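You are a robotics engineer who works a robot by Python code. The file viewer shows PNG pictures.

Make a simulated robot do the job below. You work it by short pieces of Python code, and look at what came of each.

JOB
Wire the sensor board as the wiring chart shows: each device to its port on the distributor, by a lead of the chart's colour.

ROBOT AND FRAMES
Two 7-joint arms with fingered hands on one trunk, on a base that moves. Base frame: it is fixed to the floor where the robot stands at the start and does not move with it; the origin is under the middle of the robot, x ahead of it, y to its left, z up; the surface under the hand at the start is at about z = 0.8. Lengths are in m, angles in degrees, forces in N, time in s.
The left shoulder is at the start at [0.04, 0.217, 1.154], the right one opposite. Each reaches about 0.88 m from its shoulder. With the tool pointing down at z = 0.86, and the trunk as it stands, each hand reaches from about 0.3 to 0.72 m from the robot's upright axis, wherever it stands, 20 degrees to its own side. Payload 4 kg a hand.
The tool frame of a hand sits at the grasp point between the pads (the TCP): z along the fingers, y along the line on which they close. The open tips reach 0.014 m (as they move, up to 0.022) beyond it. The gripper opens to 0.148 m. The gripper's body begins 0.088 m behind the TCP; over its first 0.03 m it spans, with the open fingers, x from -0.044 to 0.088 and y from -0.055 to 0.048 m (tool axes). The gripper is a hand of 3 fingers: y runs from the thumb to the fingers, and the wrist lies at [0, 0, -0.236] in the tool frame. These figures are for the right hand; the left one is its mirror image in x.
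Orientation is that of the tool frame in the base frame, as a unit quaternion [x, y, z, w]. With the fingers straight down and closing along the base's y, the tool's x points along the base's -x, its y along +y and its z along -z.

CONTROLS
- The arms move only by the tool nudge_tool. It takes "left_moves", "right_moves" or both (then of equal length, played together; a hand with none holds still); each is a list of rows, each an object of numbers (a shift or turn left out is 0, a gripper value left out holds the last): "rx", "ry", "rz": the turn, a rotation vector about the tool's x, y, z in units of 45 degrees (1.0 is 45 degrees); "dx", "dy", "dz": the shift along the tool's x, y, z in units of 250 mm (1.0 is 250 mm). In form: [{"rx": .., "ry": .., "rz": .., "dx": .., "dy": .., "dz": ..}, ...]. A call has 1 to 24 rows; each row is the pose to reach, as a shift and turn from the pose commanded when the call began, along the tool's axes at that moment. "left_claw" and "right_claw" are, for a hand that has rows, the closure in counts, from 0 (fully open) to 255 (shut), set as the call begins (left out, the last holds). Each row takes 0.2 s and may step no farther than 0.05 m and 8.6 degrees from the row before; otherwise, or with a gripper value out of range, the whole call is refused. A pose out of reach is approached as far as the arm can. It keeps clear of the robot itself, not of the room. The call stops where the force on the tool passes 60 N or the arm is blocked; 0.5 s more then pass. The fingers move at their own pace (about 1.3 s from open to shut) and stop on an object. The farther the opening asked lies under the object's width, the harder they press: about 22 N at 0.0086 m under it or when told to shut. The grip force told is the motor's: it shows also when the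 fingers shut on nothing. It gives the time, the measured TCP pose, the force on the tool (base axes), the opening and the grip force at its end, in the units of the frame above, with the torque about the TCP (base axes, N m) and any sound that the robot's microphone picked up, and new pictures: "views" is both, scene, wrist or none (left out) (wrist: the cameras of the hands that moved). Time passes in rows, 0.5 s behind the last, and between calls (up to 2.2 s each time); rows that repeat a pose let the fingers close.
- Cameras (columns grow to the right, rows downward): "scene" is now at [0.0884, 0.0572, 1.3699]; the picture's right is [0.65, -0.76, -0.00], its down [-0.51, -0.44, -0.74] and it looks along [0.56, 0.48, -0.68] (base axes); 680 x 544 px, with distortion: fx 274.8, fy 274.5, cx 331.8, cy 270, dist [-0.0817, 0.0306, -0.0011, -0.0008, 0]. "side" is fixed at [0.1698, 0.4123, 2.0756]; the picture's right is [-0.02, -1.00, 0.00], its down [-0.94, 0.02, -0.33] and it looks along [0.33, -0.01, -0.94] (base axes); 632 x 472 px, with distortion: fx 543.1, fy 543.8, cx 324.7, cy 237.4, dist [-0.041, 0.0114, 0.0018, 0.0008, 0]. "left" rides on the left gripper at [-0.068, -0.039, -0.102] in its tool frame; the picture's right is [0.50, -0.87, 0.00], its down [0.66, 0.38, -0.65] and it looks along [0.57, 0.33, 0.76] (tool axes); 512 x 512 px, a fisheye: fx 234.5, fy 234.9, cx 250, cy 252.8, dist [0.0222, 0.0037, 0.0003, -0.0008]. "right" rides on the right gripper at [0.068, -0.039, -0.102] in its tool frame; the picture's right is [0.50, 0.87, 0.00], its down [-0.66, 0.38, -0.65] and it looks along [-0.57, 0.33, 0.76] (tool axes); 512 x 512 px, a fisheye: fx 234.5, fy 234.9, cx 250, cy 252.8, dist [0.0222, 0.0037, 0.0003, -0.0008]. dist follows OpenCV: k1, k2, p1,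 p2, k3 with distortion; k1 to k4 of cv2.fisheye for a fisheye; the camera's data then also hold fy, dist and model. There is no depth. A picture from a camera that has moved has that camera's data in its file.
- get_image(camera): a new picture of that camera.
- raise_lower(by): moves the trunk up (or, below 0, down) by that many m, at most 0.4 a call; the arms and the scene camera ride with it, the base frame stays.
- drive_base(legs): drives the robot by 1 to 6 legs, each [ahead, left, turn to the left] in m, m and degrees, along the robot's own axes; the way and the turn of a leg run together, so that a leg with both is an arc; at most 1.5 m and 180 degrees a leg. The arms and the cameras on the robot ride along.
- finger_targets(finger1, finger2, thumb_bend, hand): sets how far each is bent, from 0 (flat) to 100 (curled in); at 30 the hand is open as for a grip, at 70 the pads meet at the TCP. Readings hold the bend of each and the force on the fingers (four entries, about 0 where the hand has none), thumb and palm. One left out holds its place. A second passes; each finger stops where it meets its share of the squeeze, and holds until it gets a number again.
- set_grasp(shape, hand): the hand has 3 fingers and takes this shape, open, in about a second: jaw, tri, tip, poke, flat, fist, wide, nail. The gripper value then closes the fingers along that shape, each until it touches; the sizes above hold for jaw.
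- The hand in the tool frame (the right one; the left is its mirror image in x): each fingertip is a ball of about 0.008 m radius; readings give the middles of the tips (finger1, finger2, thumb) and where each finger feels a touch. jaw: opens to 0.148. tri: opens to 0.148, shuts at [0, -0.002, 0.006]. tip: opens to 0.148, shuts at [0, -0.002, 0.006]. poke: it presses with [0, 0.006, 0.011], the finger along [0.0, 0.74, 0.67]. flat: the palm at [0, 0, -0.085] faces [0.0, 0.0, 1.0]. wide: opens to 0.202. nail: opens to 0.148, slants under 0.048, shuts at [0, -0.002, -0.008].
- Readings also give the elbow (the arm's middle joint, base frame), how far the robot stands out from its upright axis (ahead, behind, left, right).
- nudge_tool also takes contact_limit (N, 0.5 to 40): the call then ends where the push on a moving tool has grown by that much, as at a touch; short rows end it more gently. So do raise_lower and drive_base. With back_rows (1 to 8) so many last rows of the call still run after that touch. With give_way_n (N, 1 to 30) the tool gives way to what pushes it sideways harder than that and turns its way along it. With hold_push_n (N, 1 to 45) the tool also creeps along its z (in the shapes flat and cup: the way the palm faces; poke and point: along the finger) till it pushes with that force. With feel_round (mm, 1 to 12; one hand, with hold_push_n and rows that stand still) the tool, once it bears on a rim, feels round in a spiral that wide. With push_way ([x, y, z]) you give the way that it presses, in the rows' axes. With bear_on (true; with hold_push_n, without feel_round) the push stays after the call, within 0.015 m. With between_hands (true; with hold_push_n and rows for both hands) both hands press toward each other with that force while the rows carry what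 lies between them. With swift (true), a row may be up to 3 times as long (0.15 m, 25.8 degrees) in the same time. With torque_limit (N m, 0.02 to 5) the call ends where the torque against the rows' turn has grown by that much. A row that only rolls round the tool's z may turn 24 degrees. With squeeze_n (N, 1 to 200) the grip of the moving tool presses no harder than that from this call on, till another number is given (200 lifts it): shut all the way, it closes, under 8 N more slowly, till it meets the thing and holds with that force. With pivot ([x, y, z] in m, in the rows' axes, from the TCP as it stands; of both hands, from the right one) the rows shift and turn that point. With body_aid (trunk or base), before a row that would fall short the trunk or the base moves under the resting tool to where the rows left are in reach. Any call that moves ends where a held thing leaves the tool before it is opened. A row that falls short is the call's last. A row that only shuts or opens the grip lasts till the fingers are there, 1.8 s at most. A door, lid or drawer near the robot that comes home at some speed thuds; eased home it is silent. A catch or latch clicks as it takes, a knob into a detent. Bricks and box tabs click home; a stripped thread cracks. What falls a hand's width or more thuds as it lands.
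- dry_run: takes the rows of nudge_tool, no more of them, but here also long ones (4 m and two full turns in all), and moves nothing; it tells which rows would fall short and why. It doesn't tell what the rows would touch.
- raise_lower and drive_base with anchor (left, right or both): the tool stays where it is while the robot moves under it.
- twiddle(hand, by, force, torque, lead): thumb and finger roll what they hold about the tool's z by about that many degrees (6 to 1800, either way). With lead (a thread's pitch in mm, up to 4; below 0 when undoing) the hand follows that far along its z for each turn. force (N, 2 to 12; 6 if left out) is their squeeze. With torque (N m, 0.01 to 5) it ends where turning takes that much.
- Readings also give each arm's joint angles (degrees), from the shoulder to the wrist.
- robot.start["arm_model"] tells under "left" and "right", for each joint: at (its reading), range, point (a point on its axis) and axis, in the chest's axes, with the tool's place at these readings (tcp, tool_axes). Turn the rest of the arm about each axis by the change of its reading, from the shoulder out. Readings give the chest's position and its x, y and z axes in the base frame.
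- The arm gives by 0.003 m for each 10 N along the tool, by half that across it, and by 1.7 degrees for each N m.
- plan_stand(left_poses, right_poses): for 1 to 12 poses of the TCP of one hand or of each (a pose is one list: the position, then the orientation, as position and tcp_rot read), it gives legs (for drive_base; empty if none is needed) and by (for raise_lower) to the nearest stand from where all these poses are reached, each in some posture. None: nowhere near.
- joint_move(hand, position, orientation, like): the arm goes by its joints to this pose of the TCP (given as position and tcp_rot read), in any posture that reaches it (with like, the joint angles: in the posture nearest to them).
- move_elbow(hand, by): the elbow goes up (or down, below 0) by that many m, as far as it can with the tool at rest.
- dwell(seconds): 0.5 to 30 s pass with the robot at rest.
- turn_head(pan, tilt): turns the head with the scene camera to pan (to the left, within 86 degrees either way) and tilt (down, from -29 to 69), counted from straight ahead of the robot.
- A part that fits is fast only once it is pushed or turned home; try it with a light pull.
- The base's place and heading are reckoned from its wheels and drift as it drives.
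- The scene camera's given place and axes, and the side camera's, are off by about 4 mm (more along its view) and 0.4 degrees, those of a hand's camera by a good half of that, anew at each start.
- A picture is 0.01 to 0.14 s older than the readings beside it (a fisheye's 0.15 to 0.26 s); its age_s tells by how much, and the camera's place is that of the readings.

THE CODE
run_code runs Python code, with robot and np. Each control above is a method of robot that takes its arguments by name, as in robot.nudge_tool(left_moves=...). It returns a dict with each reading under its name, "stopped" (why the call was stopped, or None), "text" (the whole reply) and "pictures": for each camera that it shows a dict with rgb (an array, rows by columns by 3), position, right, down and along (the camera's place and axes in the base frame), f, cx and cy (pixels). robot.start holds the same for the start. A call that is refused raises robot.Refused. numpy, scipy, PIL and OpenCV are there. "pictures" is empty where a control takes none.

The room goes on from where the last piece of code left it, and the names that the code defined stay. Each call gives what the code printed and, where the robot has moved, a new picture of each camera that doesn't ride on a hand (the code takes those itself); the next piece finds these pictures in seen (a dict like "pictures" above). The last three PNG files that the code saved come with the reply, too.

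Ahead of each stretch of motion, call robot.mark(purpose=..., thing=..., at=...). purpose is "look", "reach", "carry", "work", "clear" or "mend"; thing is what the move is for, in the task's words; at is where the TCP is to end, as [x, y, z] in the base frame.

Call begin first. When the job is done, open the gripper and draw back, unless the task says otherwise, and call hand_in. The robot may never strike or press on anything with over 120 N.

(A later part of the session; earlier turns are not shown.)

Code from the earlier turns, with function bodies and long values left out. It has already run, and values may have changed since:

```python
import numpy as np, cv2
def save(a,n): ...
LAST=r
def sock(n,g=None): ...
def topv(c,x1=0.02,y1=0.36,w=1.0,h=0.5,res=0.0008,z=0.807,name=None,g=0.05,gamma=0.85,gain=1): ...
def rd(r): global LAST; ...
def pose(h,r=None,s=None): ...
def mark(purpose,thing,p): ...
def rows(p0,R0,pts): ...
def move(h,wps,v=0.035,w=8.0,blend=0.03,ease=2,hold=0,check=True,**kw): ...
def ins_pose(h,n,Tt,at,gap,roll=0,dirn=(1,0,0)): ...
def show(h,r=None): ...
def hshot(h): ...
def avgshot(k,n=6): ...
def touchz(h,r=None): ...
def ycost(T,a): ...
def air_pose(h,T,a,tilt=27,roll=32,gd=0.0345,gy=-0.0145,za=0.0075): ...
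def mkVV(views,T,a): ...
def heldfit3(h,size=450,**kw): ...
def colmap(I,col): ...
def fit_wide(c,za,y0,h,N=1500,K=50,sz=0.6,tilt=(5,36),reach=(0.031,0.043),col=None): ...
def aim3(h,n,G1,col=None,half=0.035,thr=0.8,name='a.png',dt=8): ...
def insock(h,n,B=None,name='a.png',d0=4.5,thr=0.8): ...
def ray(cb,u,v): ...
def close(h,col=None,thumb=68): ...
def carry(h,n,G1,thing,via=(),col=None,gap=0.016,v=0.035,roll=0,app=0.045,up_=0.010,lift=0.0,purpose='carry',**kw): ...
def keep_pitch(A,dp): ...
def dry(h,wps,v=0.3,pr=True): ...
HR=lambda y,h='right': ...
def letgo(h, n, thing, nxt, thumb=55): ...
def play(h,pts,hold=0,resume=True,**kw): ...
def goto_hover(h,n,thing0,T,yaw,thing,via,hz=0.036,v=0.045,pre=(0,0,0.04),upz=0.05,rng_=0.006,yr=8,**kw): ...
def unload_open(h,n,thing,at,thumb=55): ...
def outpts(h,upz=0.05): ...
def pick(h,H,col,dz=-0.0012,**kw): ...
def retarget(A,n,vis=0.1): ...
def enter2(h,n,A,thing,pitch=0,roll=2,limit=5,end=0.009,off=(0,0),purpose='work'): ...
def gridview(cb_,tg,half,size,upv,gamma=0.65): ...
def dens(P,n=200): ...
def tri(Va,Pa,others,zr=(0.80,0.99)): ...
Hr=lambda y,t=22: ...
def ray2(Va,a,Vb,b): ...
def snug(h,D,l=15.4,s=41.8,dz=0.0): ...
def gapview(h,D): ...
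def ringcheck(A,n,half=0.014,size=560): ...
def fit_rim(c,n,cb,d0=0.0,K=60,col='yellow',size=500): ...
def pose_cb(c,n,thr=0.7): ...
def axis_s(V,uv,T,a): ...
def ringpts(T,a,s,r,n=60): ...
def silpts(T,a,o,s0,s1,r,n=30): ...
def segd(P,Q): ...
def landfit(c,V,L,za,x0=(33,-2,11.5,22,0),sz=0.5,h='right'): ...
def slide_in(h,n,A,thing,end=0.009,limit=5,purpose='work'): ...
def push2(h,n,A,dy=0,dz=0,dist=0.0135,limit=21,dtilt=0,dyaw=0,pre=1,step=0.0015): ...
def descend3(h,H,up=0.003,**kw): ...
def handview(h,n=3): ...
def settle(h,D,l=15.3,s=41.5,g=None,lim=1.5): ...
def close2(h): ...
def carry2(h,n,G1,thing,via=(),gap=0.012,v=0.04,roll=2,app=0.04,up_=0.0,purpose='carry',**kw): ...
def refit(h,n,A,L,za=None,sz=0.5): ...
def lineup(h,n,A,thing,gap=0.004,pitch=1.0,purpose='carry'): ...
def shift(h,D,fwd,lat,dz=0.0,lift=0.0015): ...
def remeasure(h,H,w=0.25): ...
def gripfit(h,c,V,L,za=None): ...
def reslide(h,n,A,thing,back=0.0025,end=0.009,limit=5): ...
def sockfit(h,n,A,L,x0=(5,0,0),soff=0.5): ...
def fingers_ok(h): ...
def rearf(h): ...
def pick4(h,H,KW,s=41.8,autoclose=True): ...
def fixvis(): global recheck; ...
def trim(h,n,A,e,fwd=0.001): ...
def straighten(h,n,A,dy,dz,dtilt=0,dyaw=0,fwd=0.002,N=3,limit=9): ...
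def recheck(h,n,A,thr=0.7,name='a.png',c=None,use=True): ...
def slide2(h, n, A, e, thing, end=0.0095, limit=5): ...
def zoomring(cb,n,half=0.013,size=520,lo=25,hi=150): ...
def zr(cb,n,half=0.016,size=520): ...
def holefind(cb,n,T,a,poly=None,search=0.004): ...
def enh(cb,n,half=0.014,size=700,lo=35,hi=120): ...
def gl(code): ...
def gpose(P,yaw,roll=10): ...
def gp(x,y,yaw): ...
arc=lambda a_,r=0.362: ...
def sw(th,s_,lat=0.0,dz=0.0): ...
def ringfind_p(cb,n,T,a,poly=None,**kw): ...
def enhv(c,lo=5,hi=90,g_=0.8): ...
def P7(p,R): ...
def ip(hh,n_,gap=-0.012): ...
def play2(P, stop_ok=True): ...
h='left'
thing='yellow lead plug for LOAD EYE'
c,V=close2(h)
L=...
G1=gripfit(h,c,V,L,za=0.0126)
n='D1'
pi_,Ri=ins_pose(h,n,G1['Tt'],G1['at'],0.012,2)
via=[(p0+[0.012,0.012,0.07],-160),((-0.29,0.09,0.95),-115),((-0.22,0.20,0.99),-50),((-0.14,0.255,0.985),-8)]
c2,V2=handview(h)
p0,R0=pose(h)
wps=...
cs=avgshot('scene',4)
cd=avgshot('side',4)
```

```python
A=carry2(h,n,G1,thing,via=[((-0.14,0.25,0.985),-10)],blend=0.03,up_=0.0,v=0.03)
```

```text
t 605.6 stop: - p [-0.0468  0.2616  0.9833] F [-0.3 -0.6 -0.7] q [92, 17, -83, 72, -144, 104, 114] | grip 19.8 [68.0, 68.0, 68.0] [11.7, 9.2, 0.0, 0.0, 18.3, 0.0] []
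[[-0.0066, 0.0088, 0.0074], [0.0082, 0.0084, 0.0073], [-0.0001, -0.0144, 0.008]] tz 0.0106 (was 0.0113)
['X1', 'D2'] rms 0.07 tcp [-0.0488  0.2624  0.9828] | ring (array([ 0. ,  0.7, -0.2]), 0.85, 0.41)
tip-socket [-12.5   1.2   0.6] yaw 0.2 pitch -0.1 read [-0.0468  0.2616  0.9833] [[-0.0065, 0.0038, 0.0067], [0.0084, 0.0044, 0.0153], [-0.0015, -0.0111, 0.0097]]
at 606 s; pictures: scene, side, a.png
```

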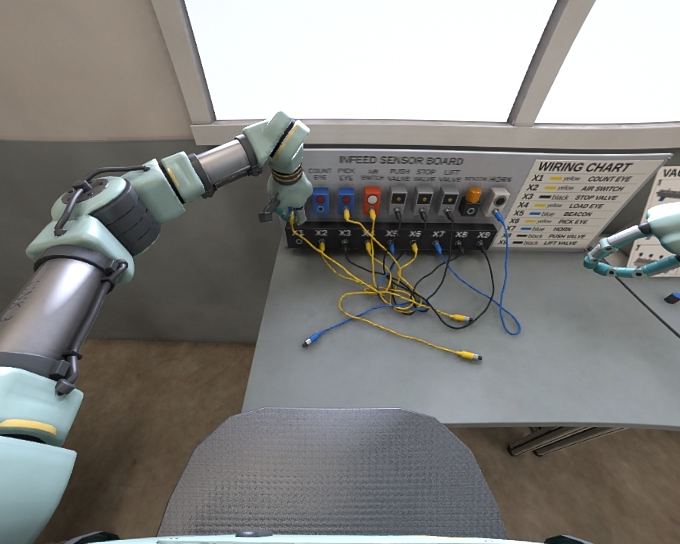

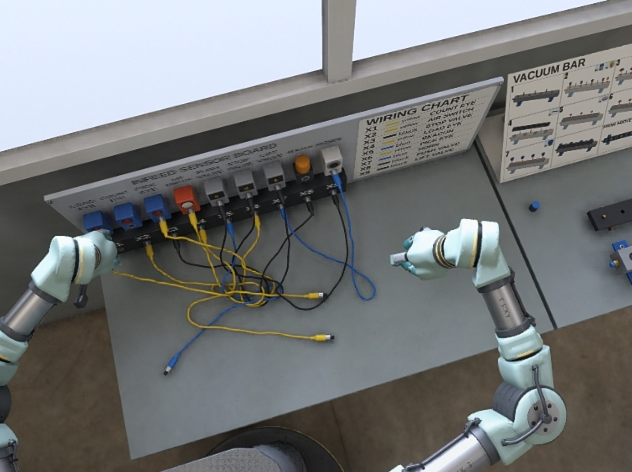

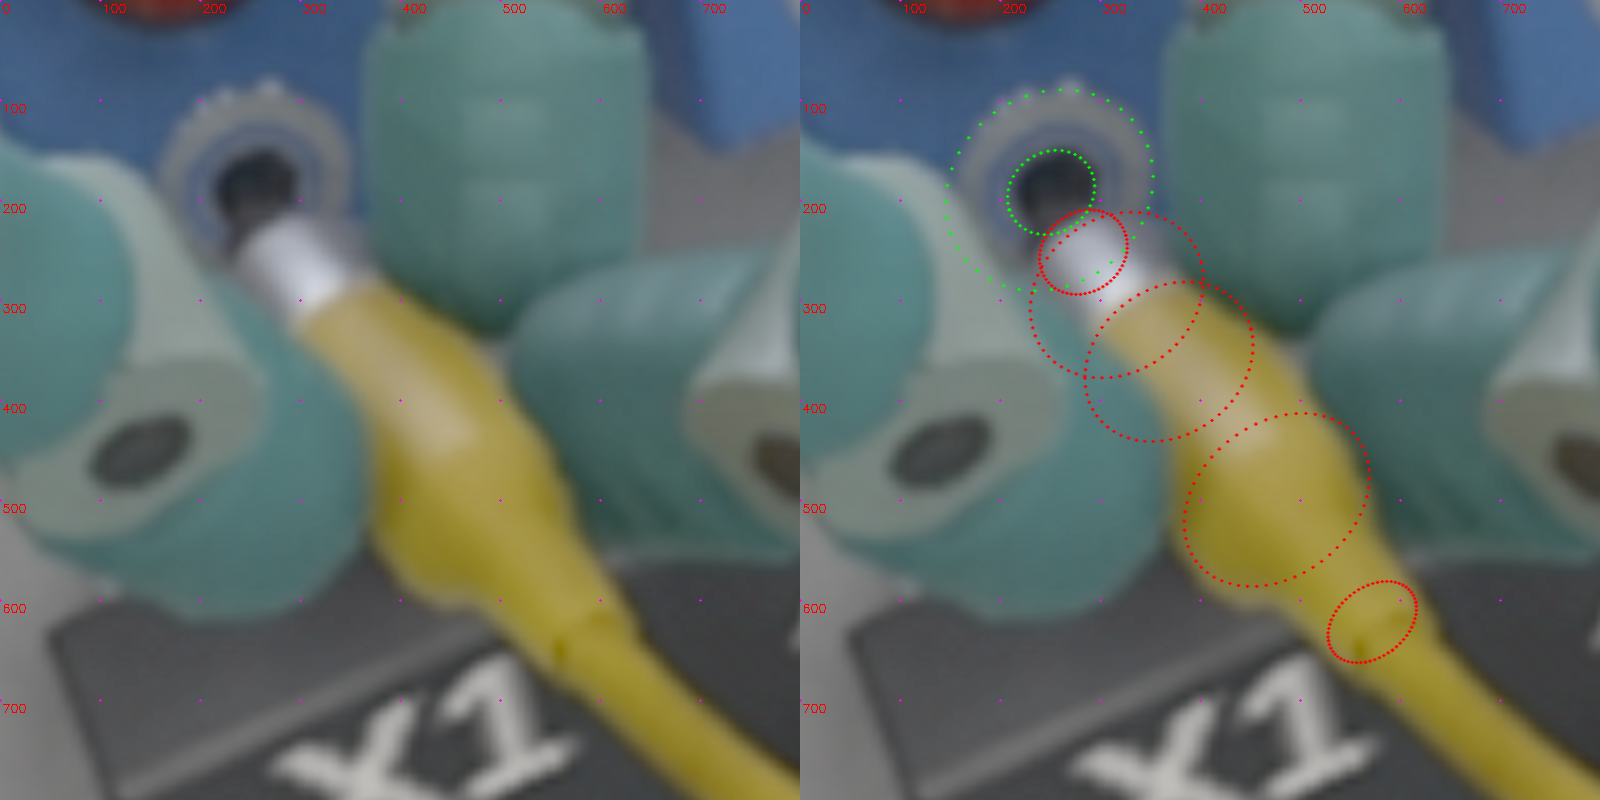

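```python
L=dict(boot=[(556,675),(560,640),(582,618),(605,613),(635,630)],bound=[(382,284),(355,288),(325,305),(303,332)],nut=[(335,218),(305,218),(275,230),(245,258)],nose=[(252,218),(228,245)],sh=[(480,605),(445,606),(408,588),(378,545)])
A1=refit(h,n,A,L,za=0.0126,sz=0.5)
```

```text
s0,y,za,tilt,yaw [29.6 -3.1 12.  20.5  1.6] cost 15.3 sd [0.4 0.2 0.5 0.4 0.4] Tt [27.7 -2.3 22.4] reach 33.7
tip-socket [-14.7   2.9   2.5] yaw 2.0 pitch 2.7
at 606 s; pictures: b.png
```

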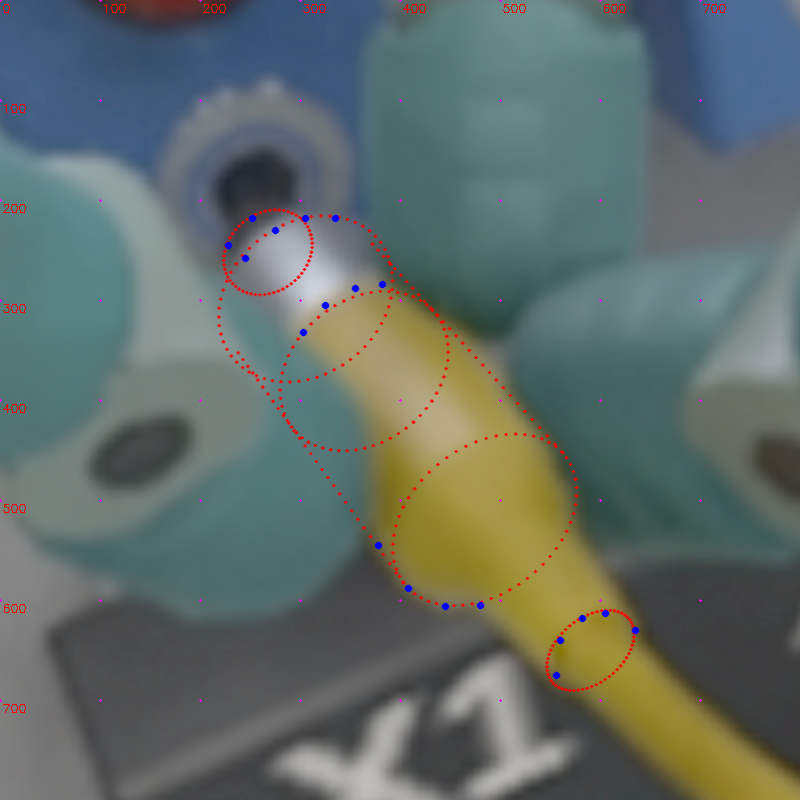

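```python
L.pop('nose'); A1=refit(h,n,A,L,za=0.0126,sz=0.25)
A2=lineup(h,n,A1,thing,gap=0.0045,pitch=1.5)
```

```text
s0,y,za,tilt,yaw [30.1 -3.1 12.5 20.   1.1] cost 15.1 sd [0.2 0.2 0.2 0.4 0.6] Tt [28.2 -2.5 22.7] reach 34.3
tip-socket [-14.1   3.2   2.3] yaw 2.6 pitch 3.2
move [ 9.7 -1.7 -1.3] turn 3.1 tilt 21.5
t 606.6 stop: - p [-0.0374  0.2584  0.9815] F [-0.4 -0.4 -0.9] q [92, 15, -83, 66, -142, 103, 109] | grip 20.2 [68.0, 68.0, 68.0] [11.7, 9.2, 0.1, 0.1, 18.3, 0.0] []
['X1', 'D2'] rms 0.10 tcp [-0.0394  0.2608  0.9816] | ring (array([0. , 0.5, 0.3]), 0.79, 0.3)
tip-socket [-4.9  0.1 -0.3] yaw -0.2 pitch 1.5 read [-0.0374  0.2584  0.9815] [[-0.007, 0.0041, 0.0072], [0.0084, 0.0041, 0.0154], [-0.0013, -0.0108, 0.0091]]
at 607 s; pictures: scene, side, b.png, a.png
```

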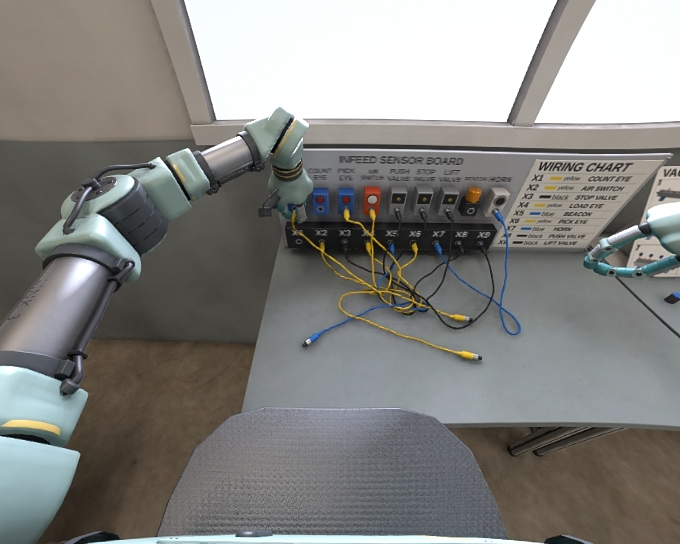

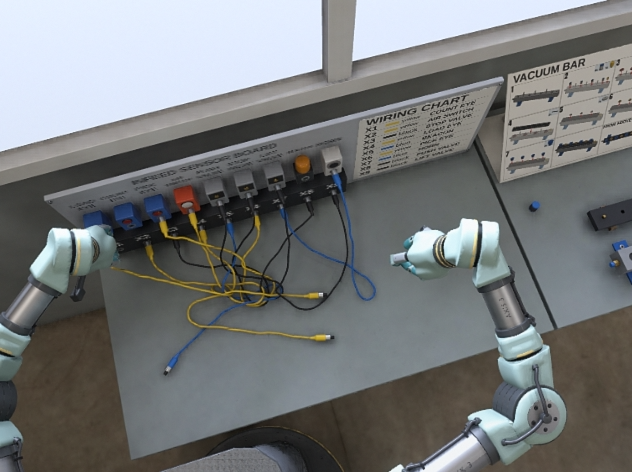

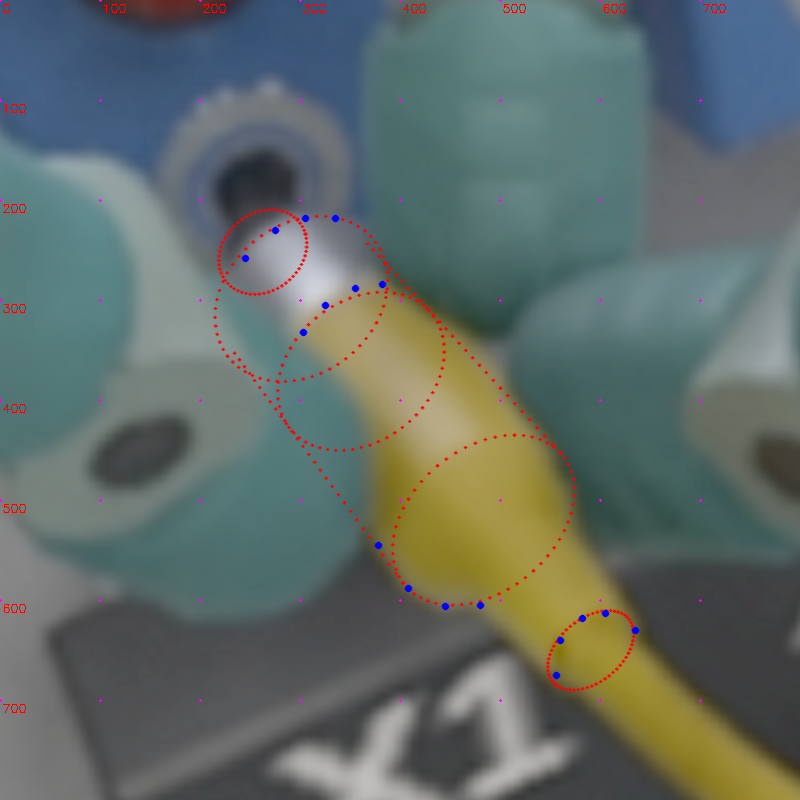

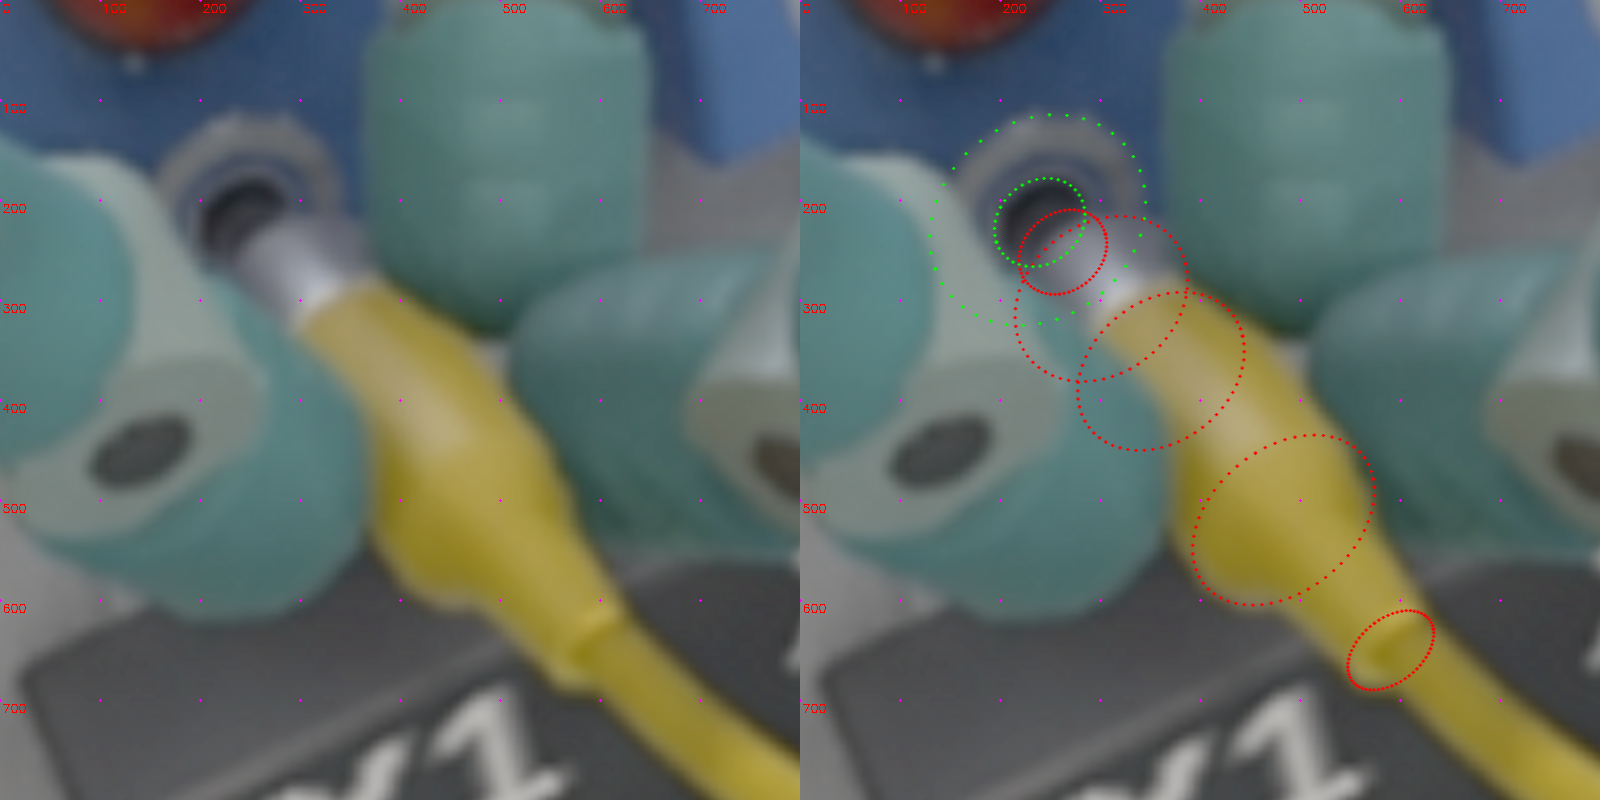

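```python
A3=slide2(h,n,A2,(-4.9,-0.3,0.8),thing)
save(enh(A3['cb'],n,lo=20,hi=130),'b.png')
```

```text
t 609.4 stop: stopped in row 11 (left hand): the force on the tool changed by as much as  p [-0.0273  0.2588  0.9798] F [-2.2 -0.1  0.4] q [92, 14, -83, 62, -141, 102, 107] | grip 19.9 [68.0, 68.0, 68.0] [11.4, 9.6, 0.1, 0.0, 19.3, 0.0] []
stopped in row 11 (left hand): the force on the tool changed by as much as was asked; the commanded pose now lies on the row's line, as far along as the tool got [[-0.0066, 0.0088, 0.0074], [0.0071, 0.0078, 0.0072], [-0.0001, -0.0144, 0.008]]
['X1', 'D2'] rms 0.06 tcp [-0.0292  0.26    0.9799] | ring (array([ 0. ,  0.9, -0.1]), 0.88, 0.16)
tip-socket [ 5.3 -1.1 -1.7] yaw -0.2 pitch 1.5 read [-0.0273  0.2588  0.9798] [[-0.0071, 0.0039, 0.0069], [0.0084, 0.004, 0.0137], [-0.0007, -0.0113, 0.01]]
at 609 s; pictures: scene, side, a.png, b.png
```

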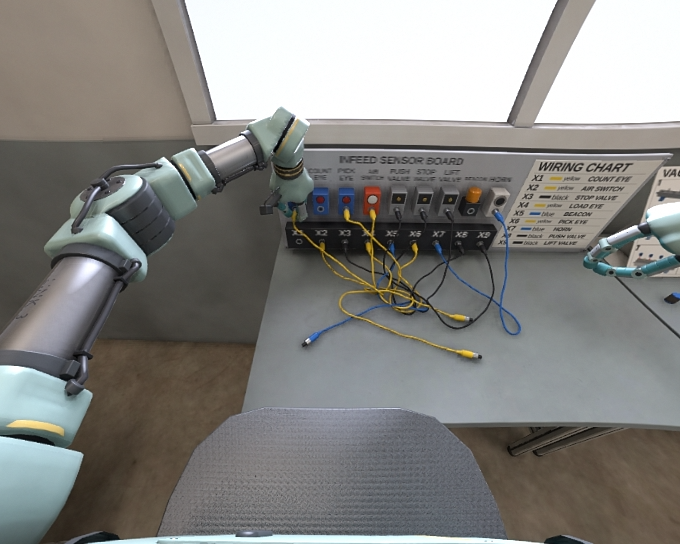

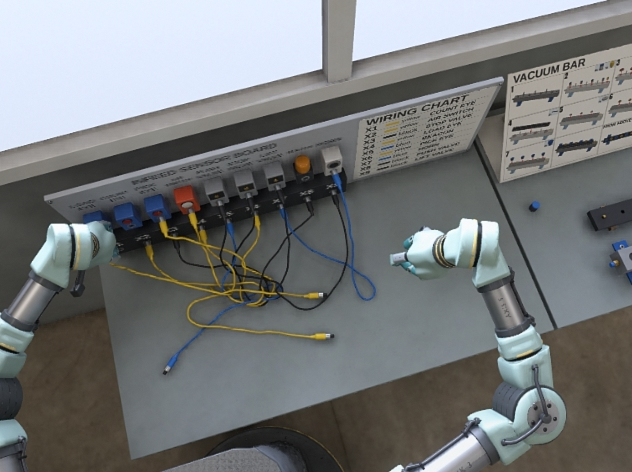

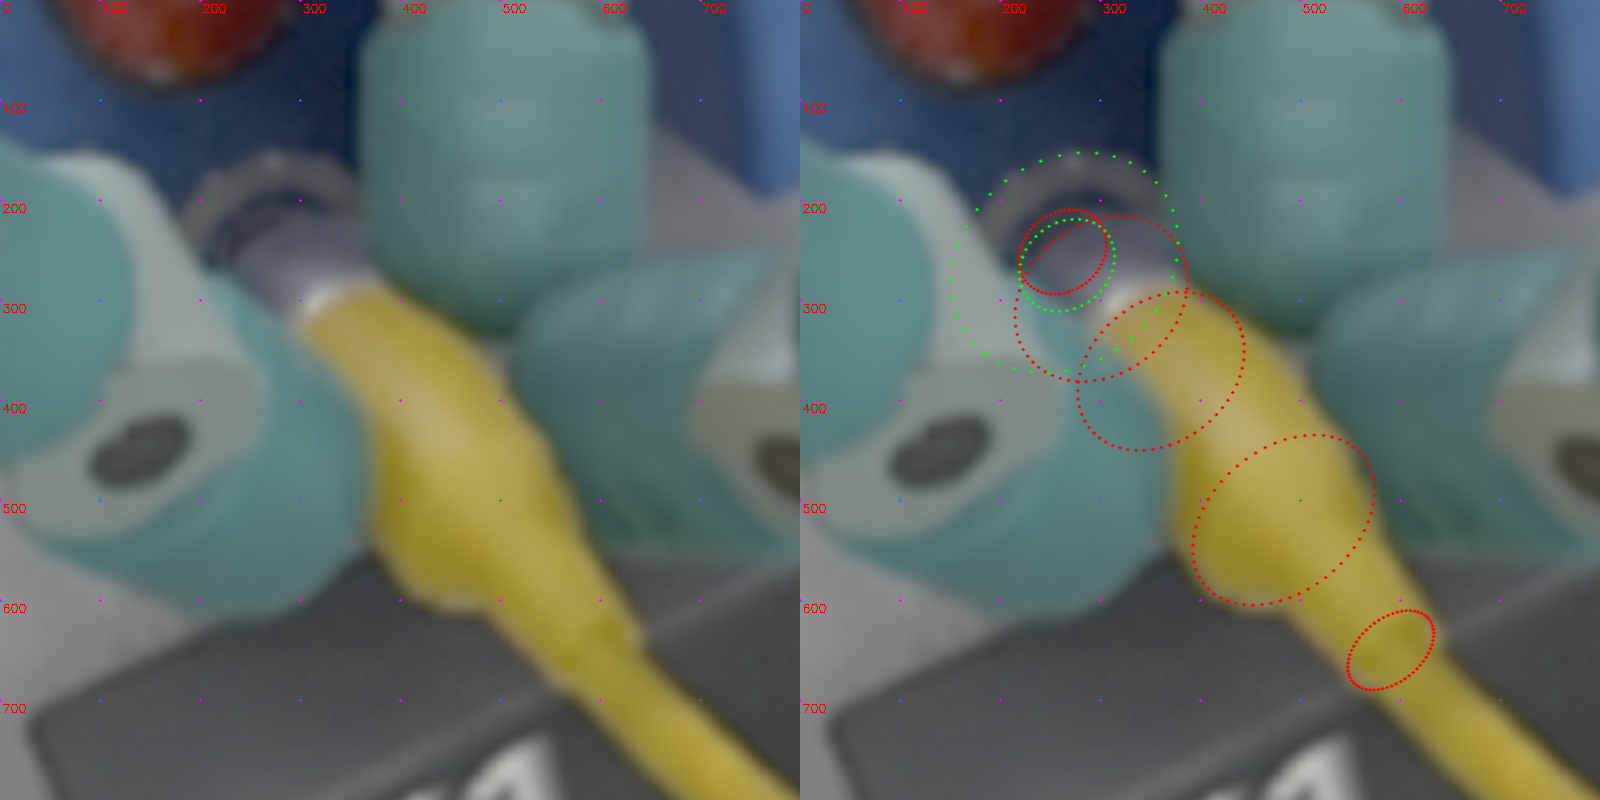

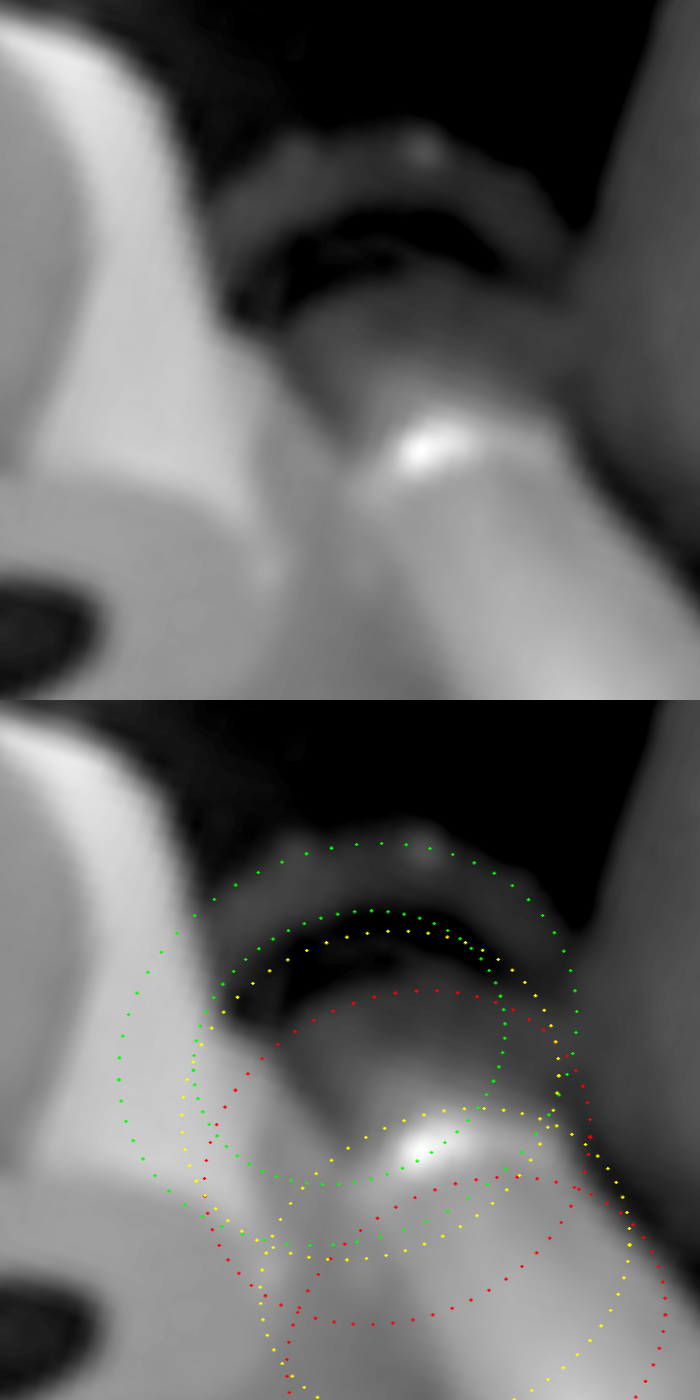

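```python
A4=straighten(h,n,A3,dy=0.0002,dz=0.0016,fwd=0.004,N=4,limit=7)
save(enh(A4['cb'],n,lo=20,hi=130),'b.png')
```

```text
t 610.6 stop: - p [-0.027   0.2585  0.9819] F [-6.   0.4 -0.9] q [92, 13, -83, 61, -141, 102, 106] | grip 20.1 [68.0, 69.0, 68.0] [11.9, 9.6, 0.1, 0.0, 19.1, 0.1] []
None [[-0.0066, 0.0088, 0.0074], [0.0065, 0.0081, 0.006], [-0.0001, -0.0144, 0.008]]
['X1', 'D2'] rms 0.10 tcp [-0.0288  0.2599  0.9807] | ring (array([ 0. ,  0.9, -0.1]), 0.94, 0.14)
tip-socket [ 5.7 -1.2 -1. ] yaw -0.1 pitch 1.3 read [-0.027   0.2585  0.9819] [[-0.0075, 0.0038, 0.0071], [0.0068, 0.0035, 0.0149], [-0.0015, -0.0108, 0.0102]]
at 611 s; pictures: scene, side, a.png, b.png
```

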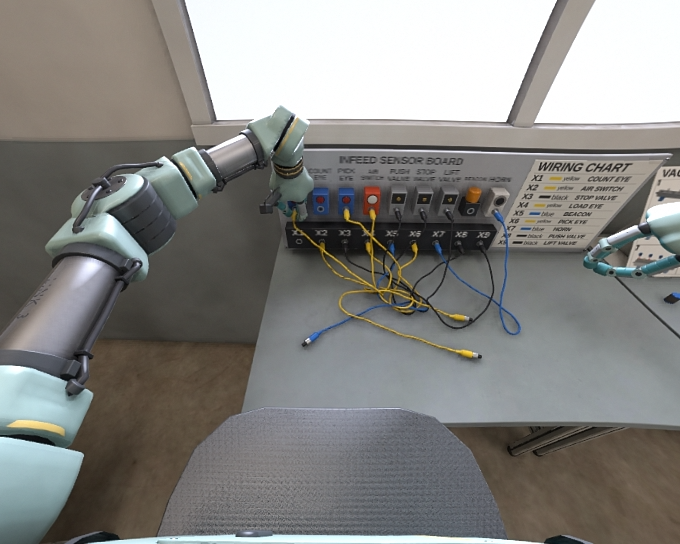

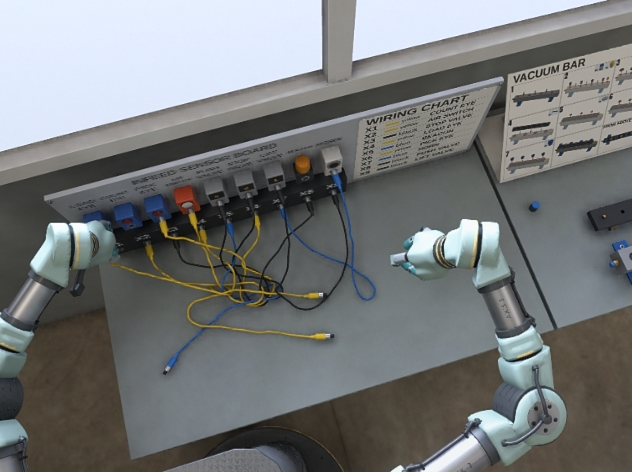

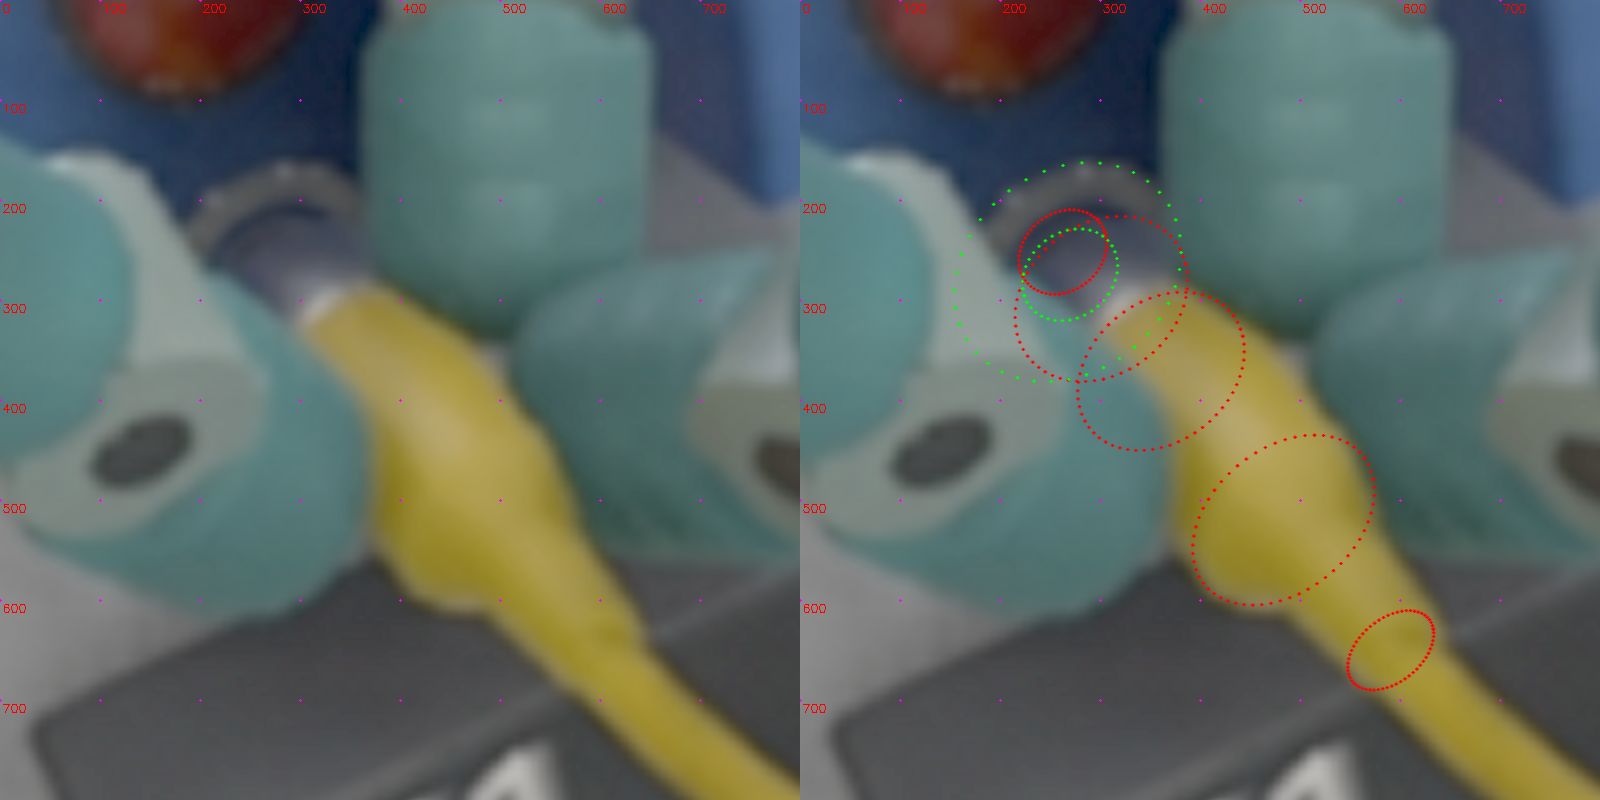

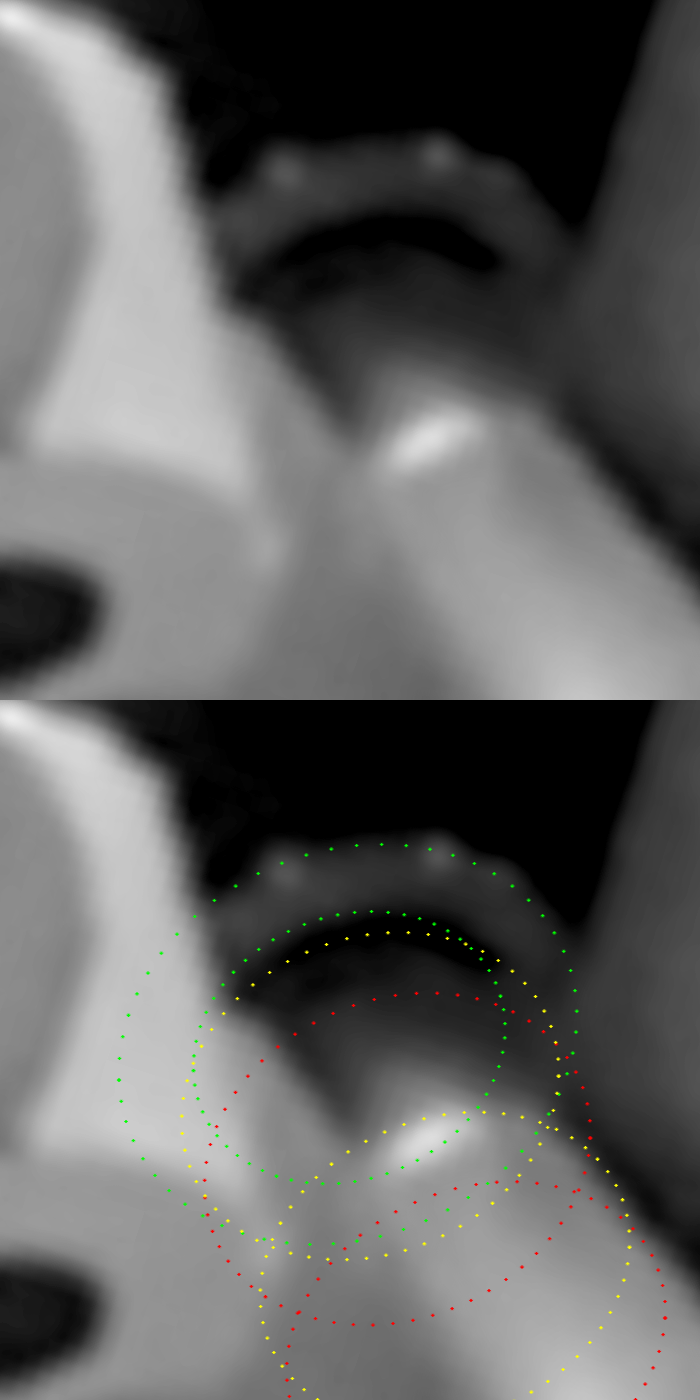

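```python
c=dict(A4['c'],rgb=avgshot(h,8)['rgb']); A4['c']=c; A4['cb']=dict(A4['cb'],rgb=c['rgb'])
L=dict(boot=[(562,683),(570,650),(592,628),(615,622),(645,640)],bound=[(382,286),(355,289),(325,306),(303,332)],nut=[(335,218),(305,216),(272,228),(245,252)],sh=[(485,612),(447,612),(408,592),(378,548)])
B1=sockfit(h,n,A4,L)
```

```text
depth,yaw,pitch,y,z [ 2.8  0.3  1.1 -0.1  0.8] cost 16.8 sd [0.8 0.5 0.7 0.3 0.4] in hand [26.2 -3.7 19.9] [0.938 0.011 0.346] za 10.2
at 611 s; pictures: b.png
```

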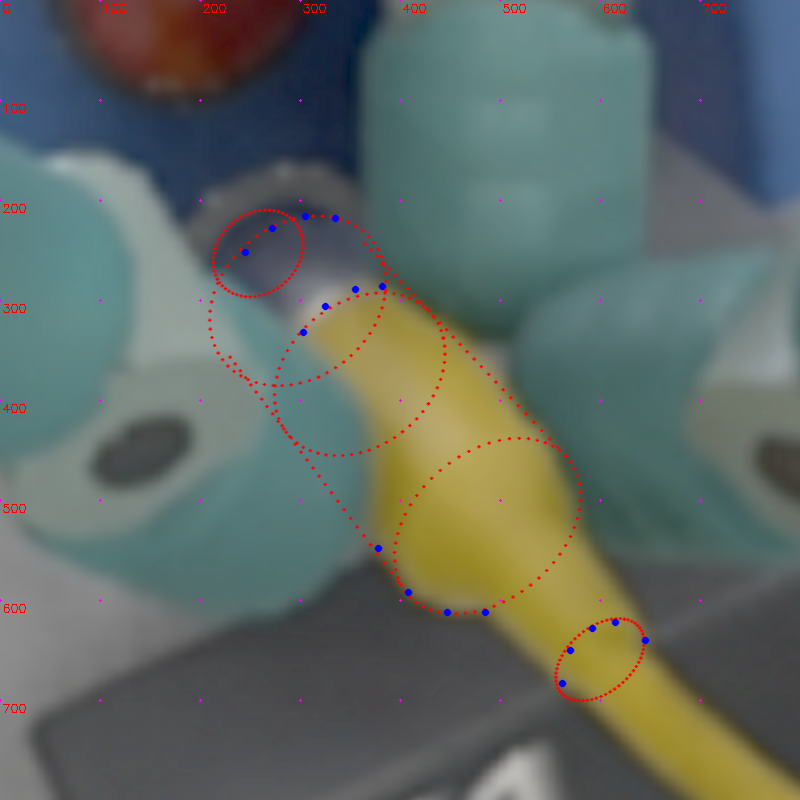

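```python
mark('work',thing,pose(h)[0]+[0.005,0,0])
S=push2(h,n,A4,dy=0.0002,dz=0.0002,dtilt=1.0,dist=0.009,limit=15,pre=0); print(S['snap'])
save(enh(S['cb'],n,lo=20,hi=130),'b.png')
```

```text
t 612.5 stop: - p [-0.0196  0.258   0.982 ] F [-13.9  -2.9  -0.1] q [92, 13, -82, 60, -141, 100, 106] | grip 19.7 [67.0, 71.0, 67.0] [12.0, 13.2, 0.0, 0.0, 15.2, 0.1] []
None [[-0.0112, 0.0066, 0.0076], [0.0029, 0.0055, 0.0058], [0.0001, -0.0165, 0.0068]]
['X1', 'D2'] rms 0.09 tcp [-0.0216  0.2587  0.983 ] | ring (array([ 0. , -1.5, -2. ]), 0.84, 0.0)
  ring not used
tip-socket [13.2 -1.6  2. ] yaw -0.4 pitch 2.5 read [-0.0196  0.258   0.982 ] [[-0.0103, 0.0017, 0.0085], [0.0288, 0.0139, -0.0136], [-0.0011, -0.0113, 0.0095]]
[]
at 612 s; pictures: scene, side, a.png, b.png
```

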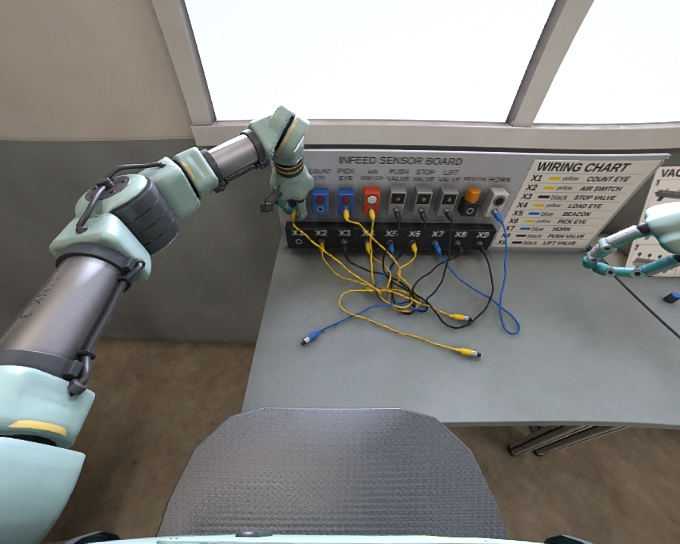

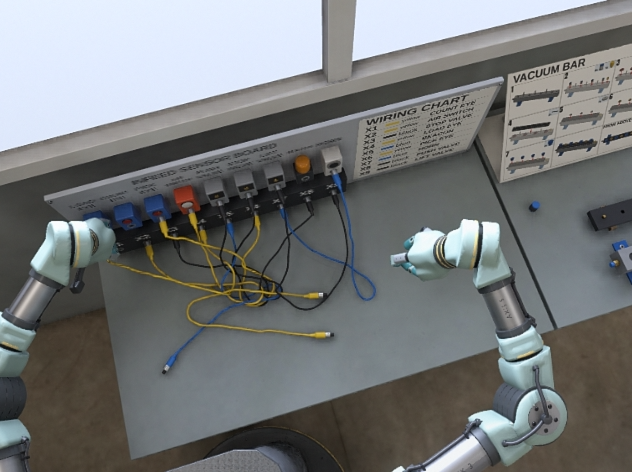

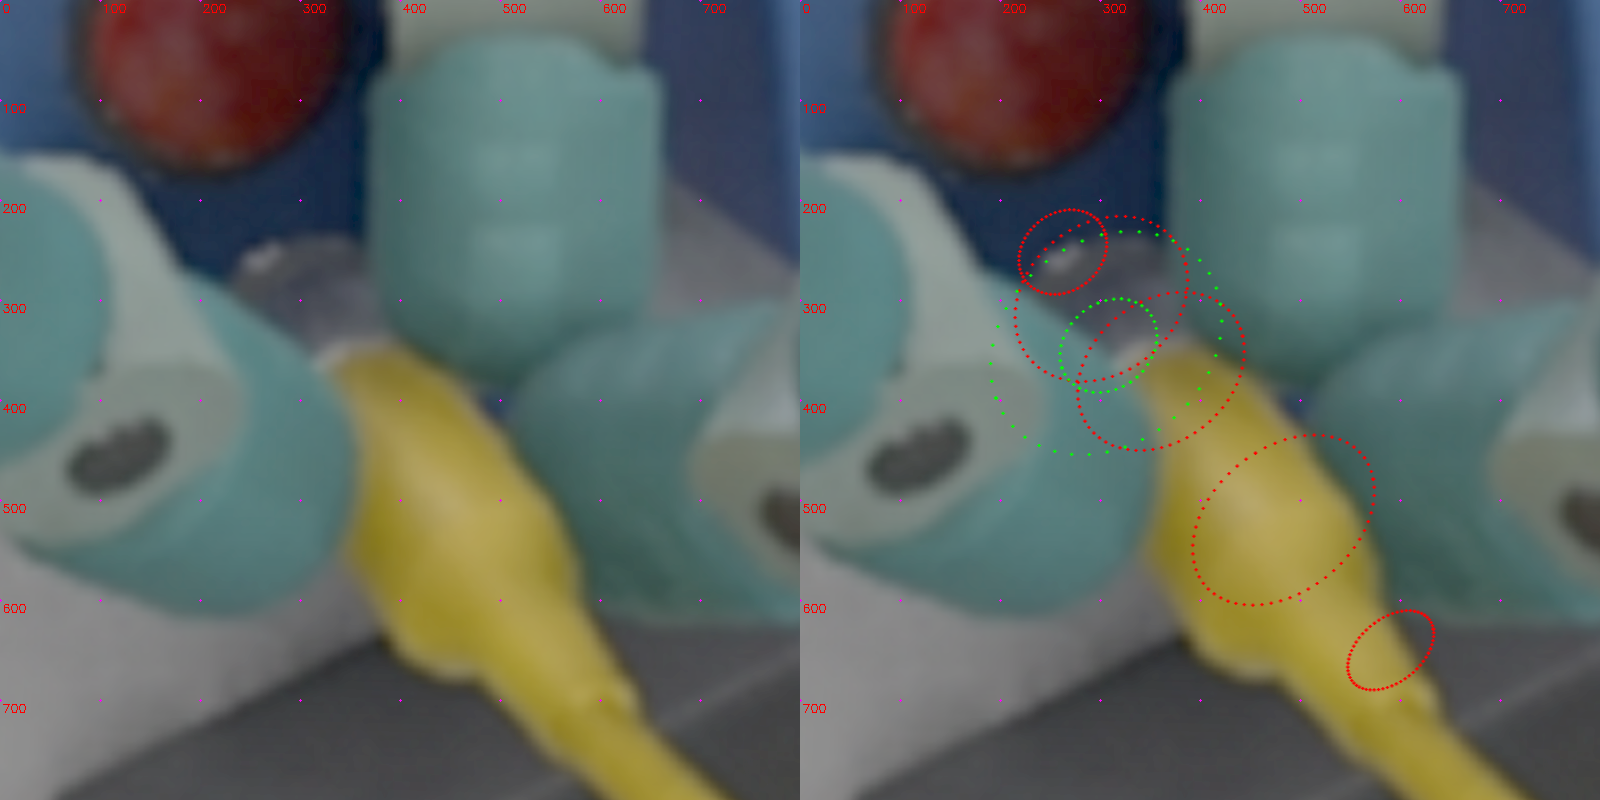

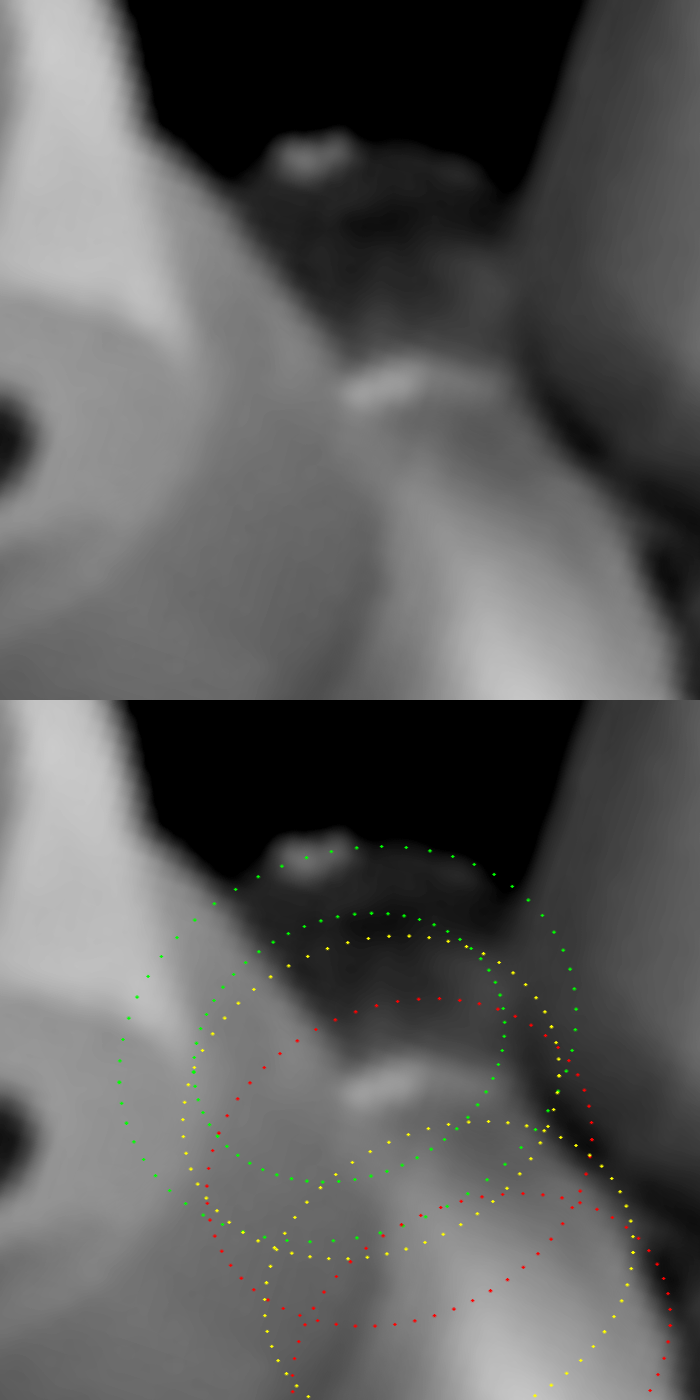

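```python
S2=straighten(h,n,S,dy=-0.0006,dz=0.0,dtilt=5,fwd=0.0015,N=5,limit=7); print(S2['snap'])
save(enh(S2['cb'],n,lo=20,hi=130),'b.png')
```

```text
t 613.9 stop: - p [-0.02    0.2579  0.982 ] F [-12.7  -1.   -0.5] q [91, 15, -82, 67, -145, 98, 112] | grip 19.0 [66.0, 70.0, 67.0] [11.6, 10.5, 0.1, 0.0, 15.6, 0.0] ['heard: snap']
None [[-0.012, 0.0066, 0.0089], [0.0043, 0.0076, 0.0066], [-0.0006, -0.0137, 0.0063]]
['X1', 'D2'] rms 0.42 tcp [-0.0218  0.2604  0.9825] | ring (array([ 0. ,  0.3, -0.7]), 0.53, 0.0)
  ring not used
tip-socket [13.6  0.1  4.3] yaw -0.3 pitch 7.1 read [-0.02    0.2579  0.982 ] [[-0.012, 0.0021, 0.0092], [0.0042, 0.0036, 0.0152], [-0.0011, -0.0101, 0.0087]]
['heard: snap']
at 614 s; pictures: scene, side, a.png, b.png
```

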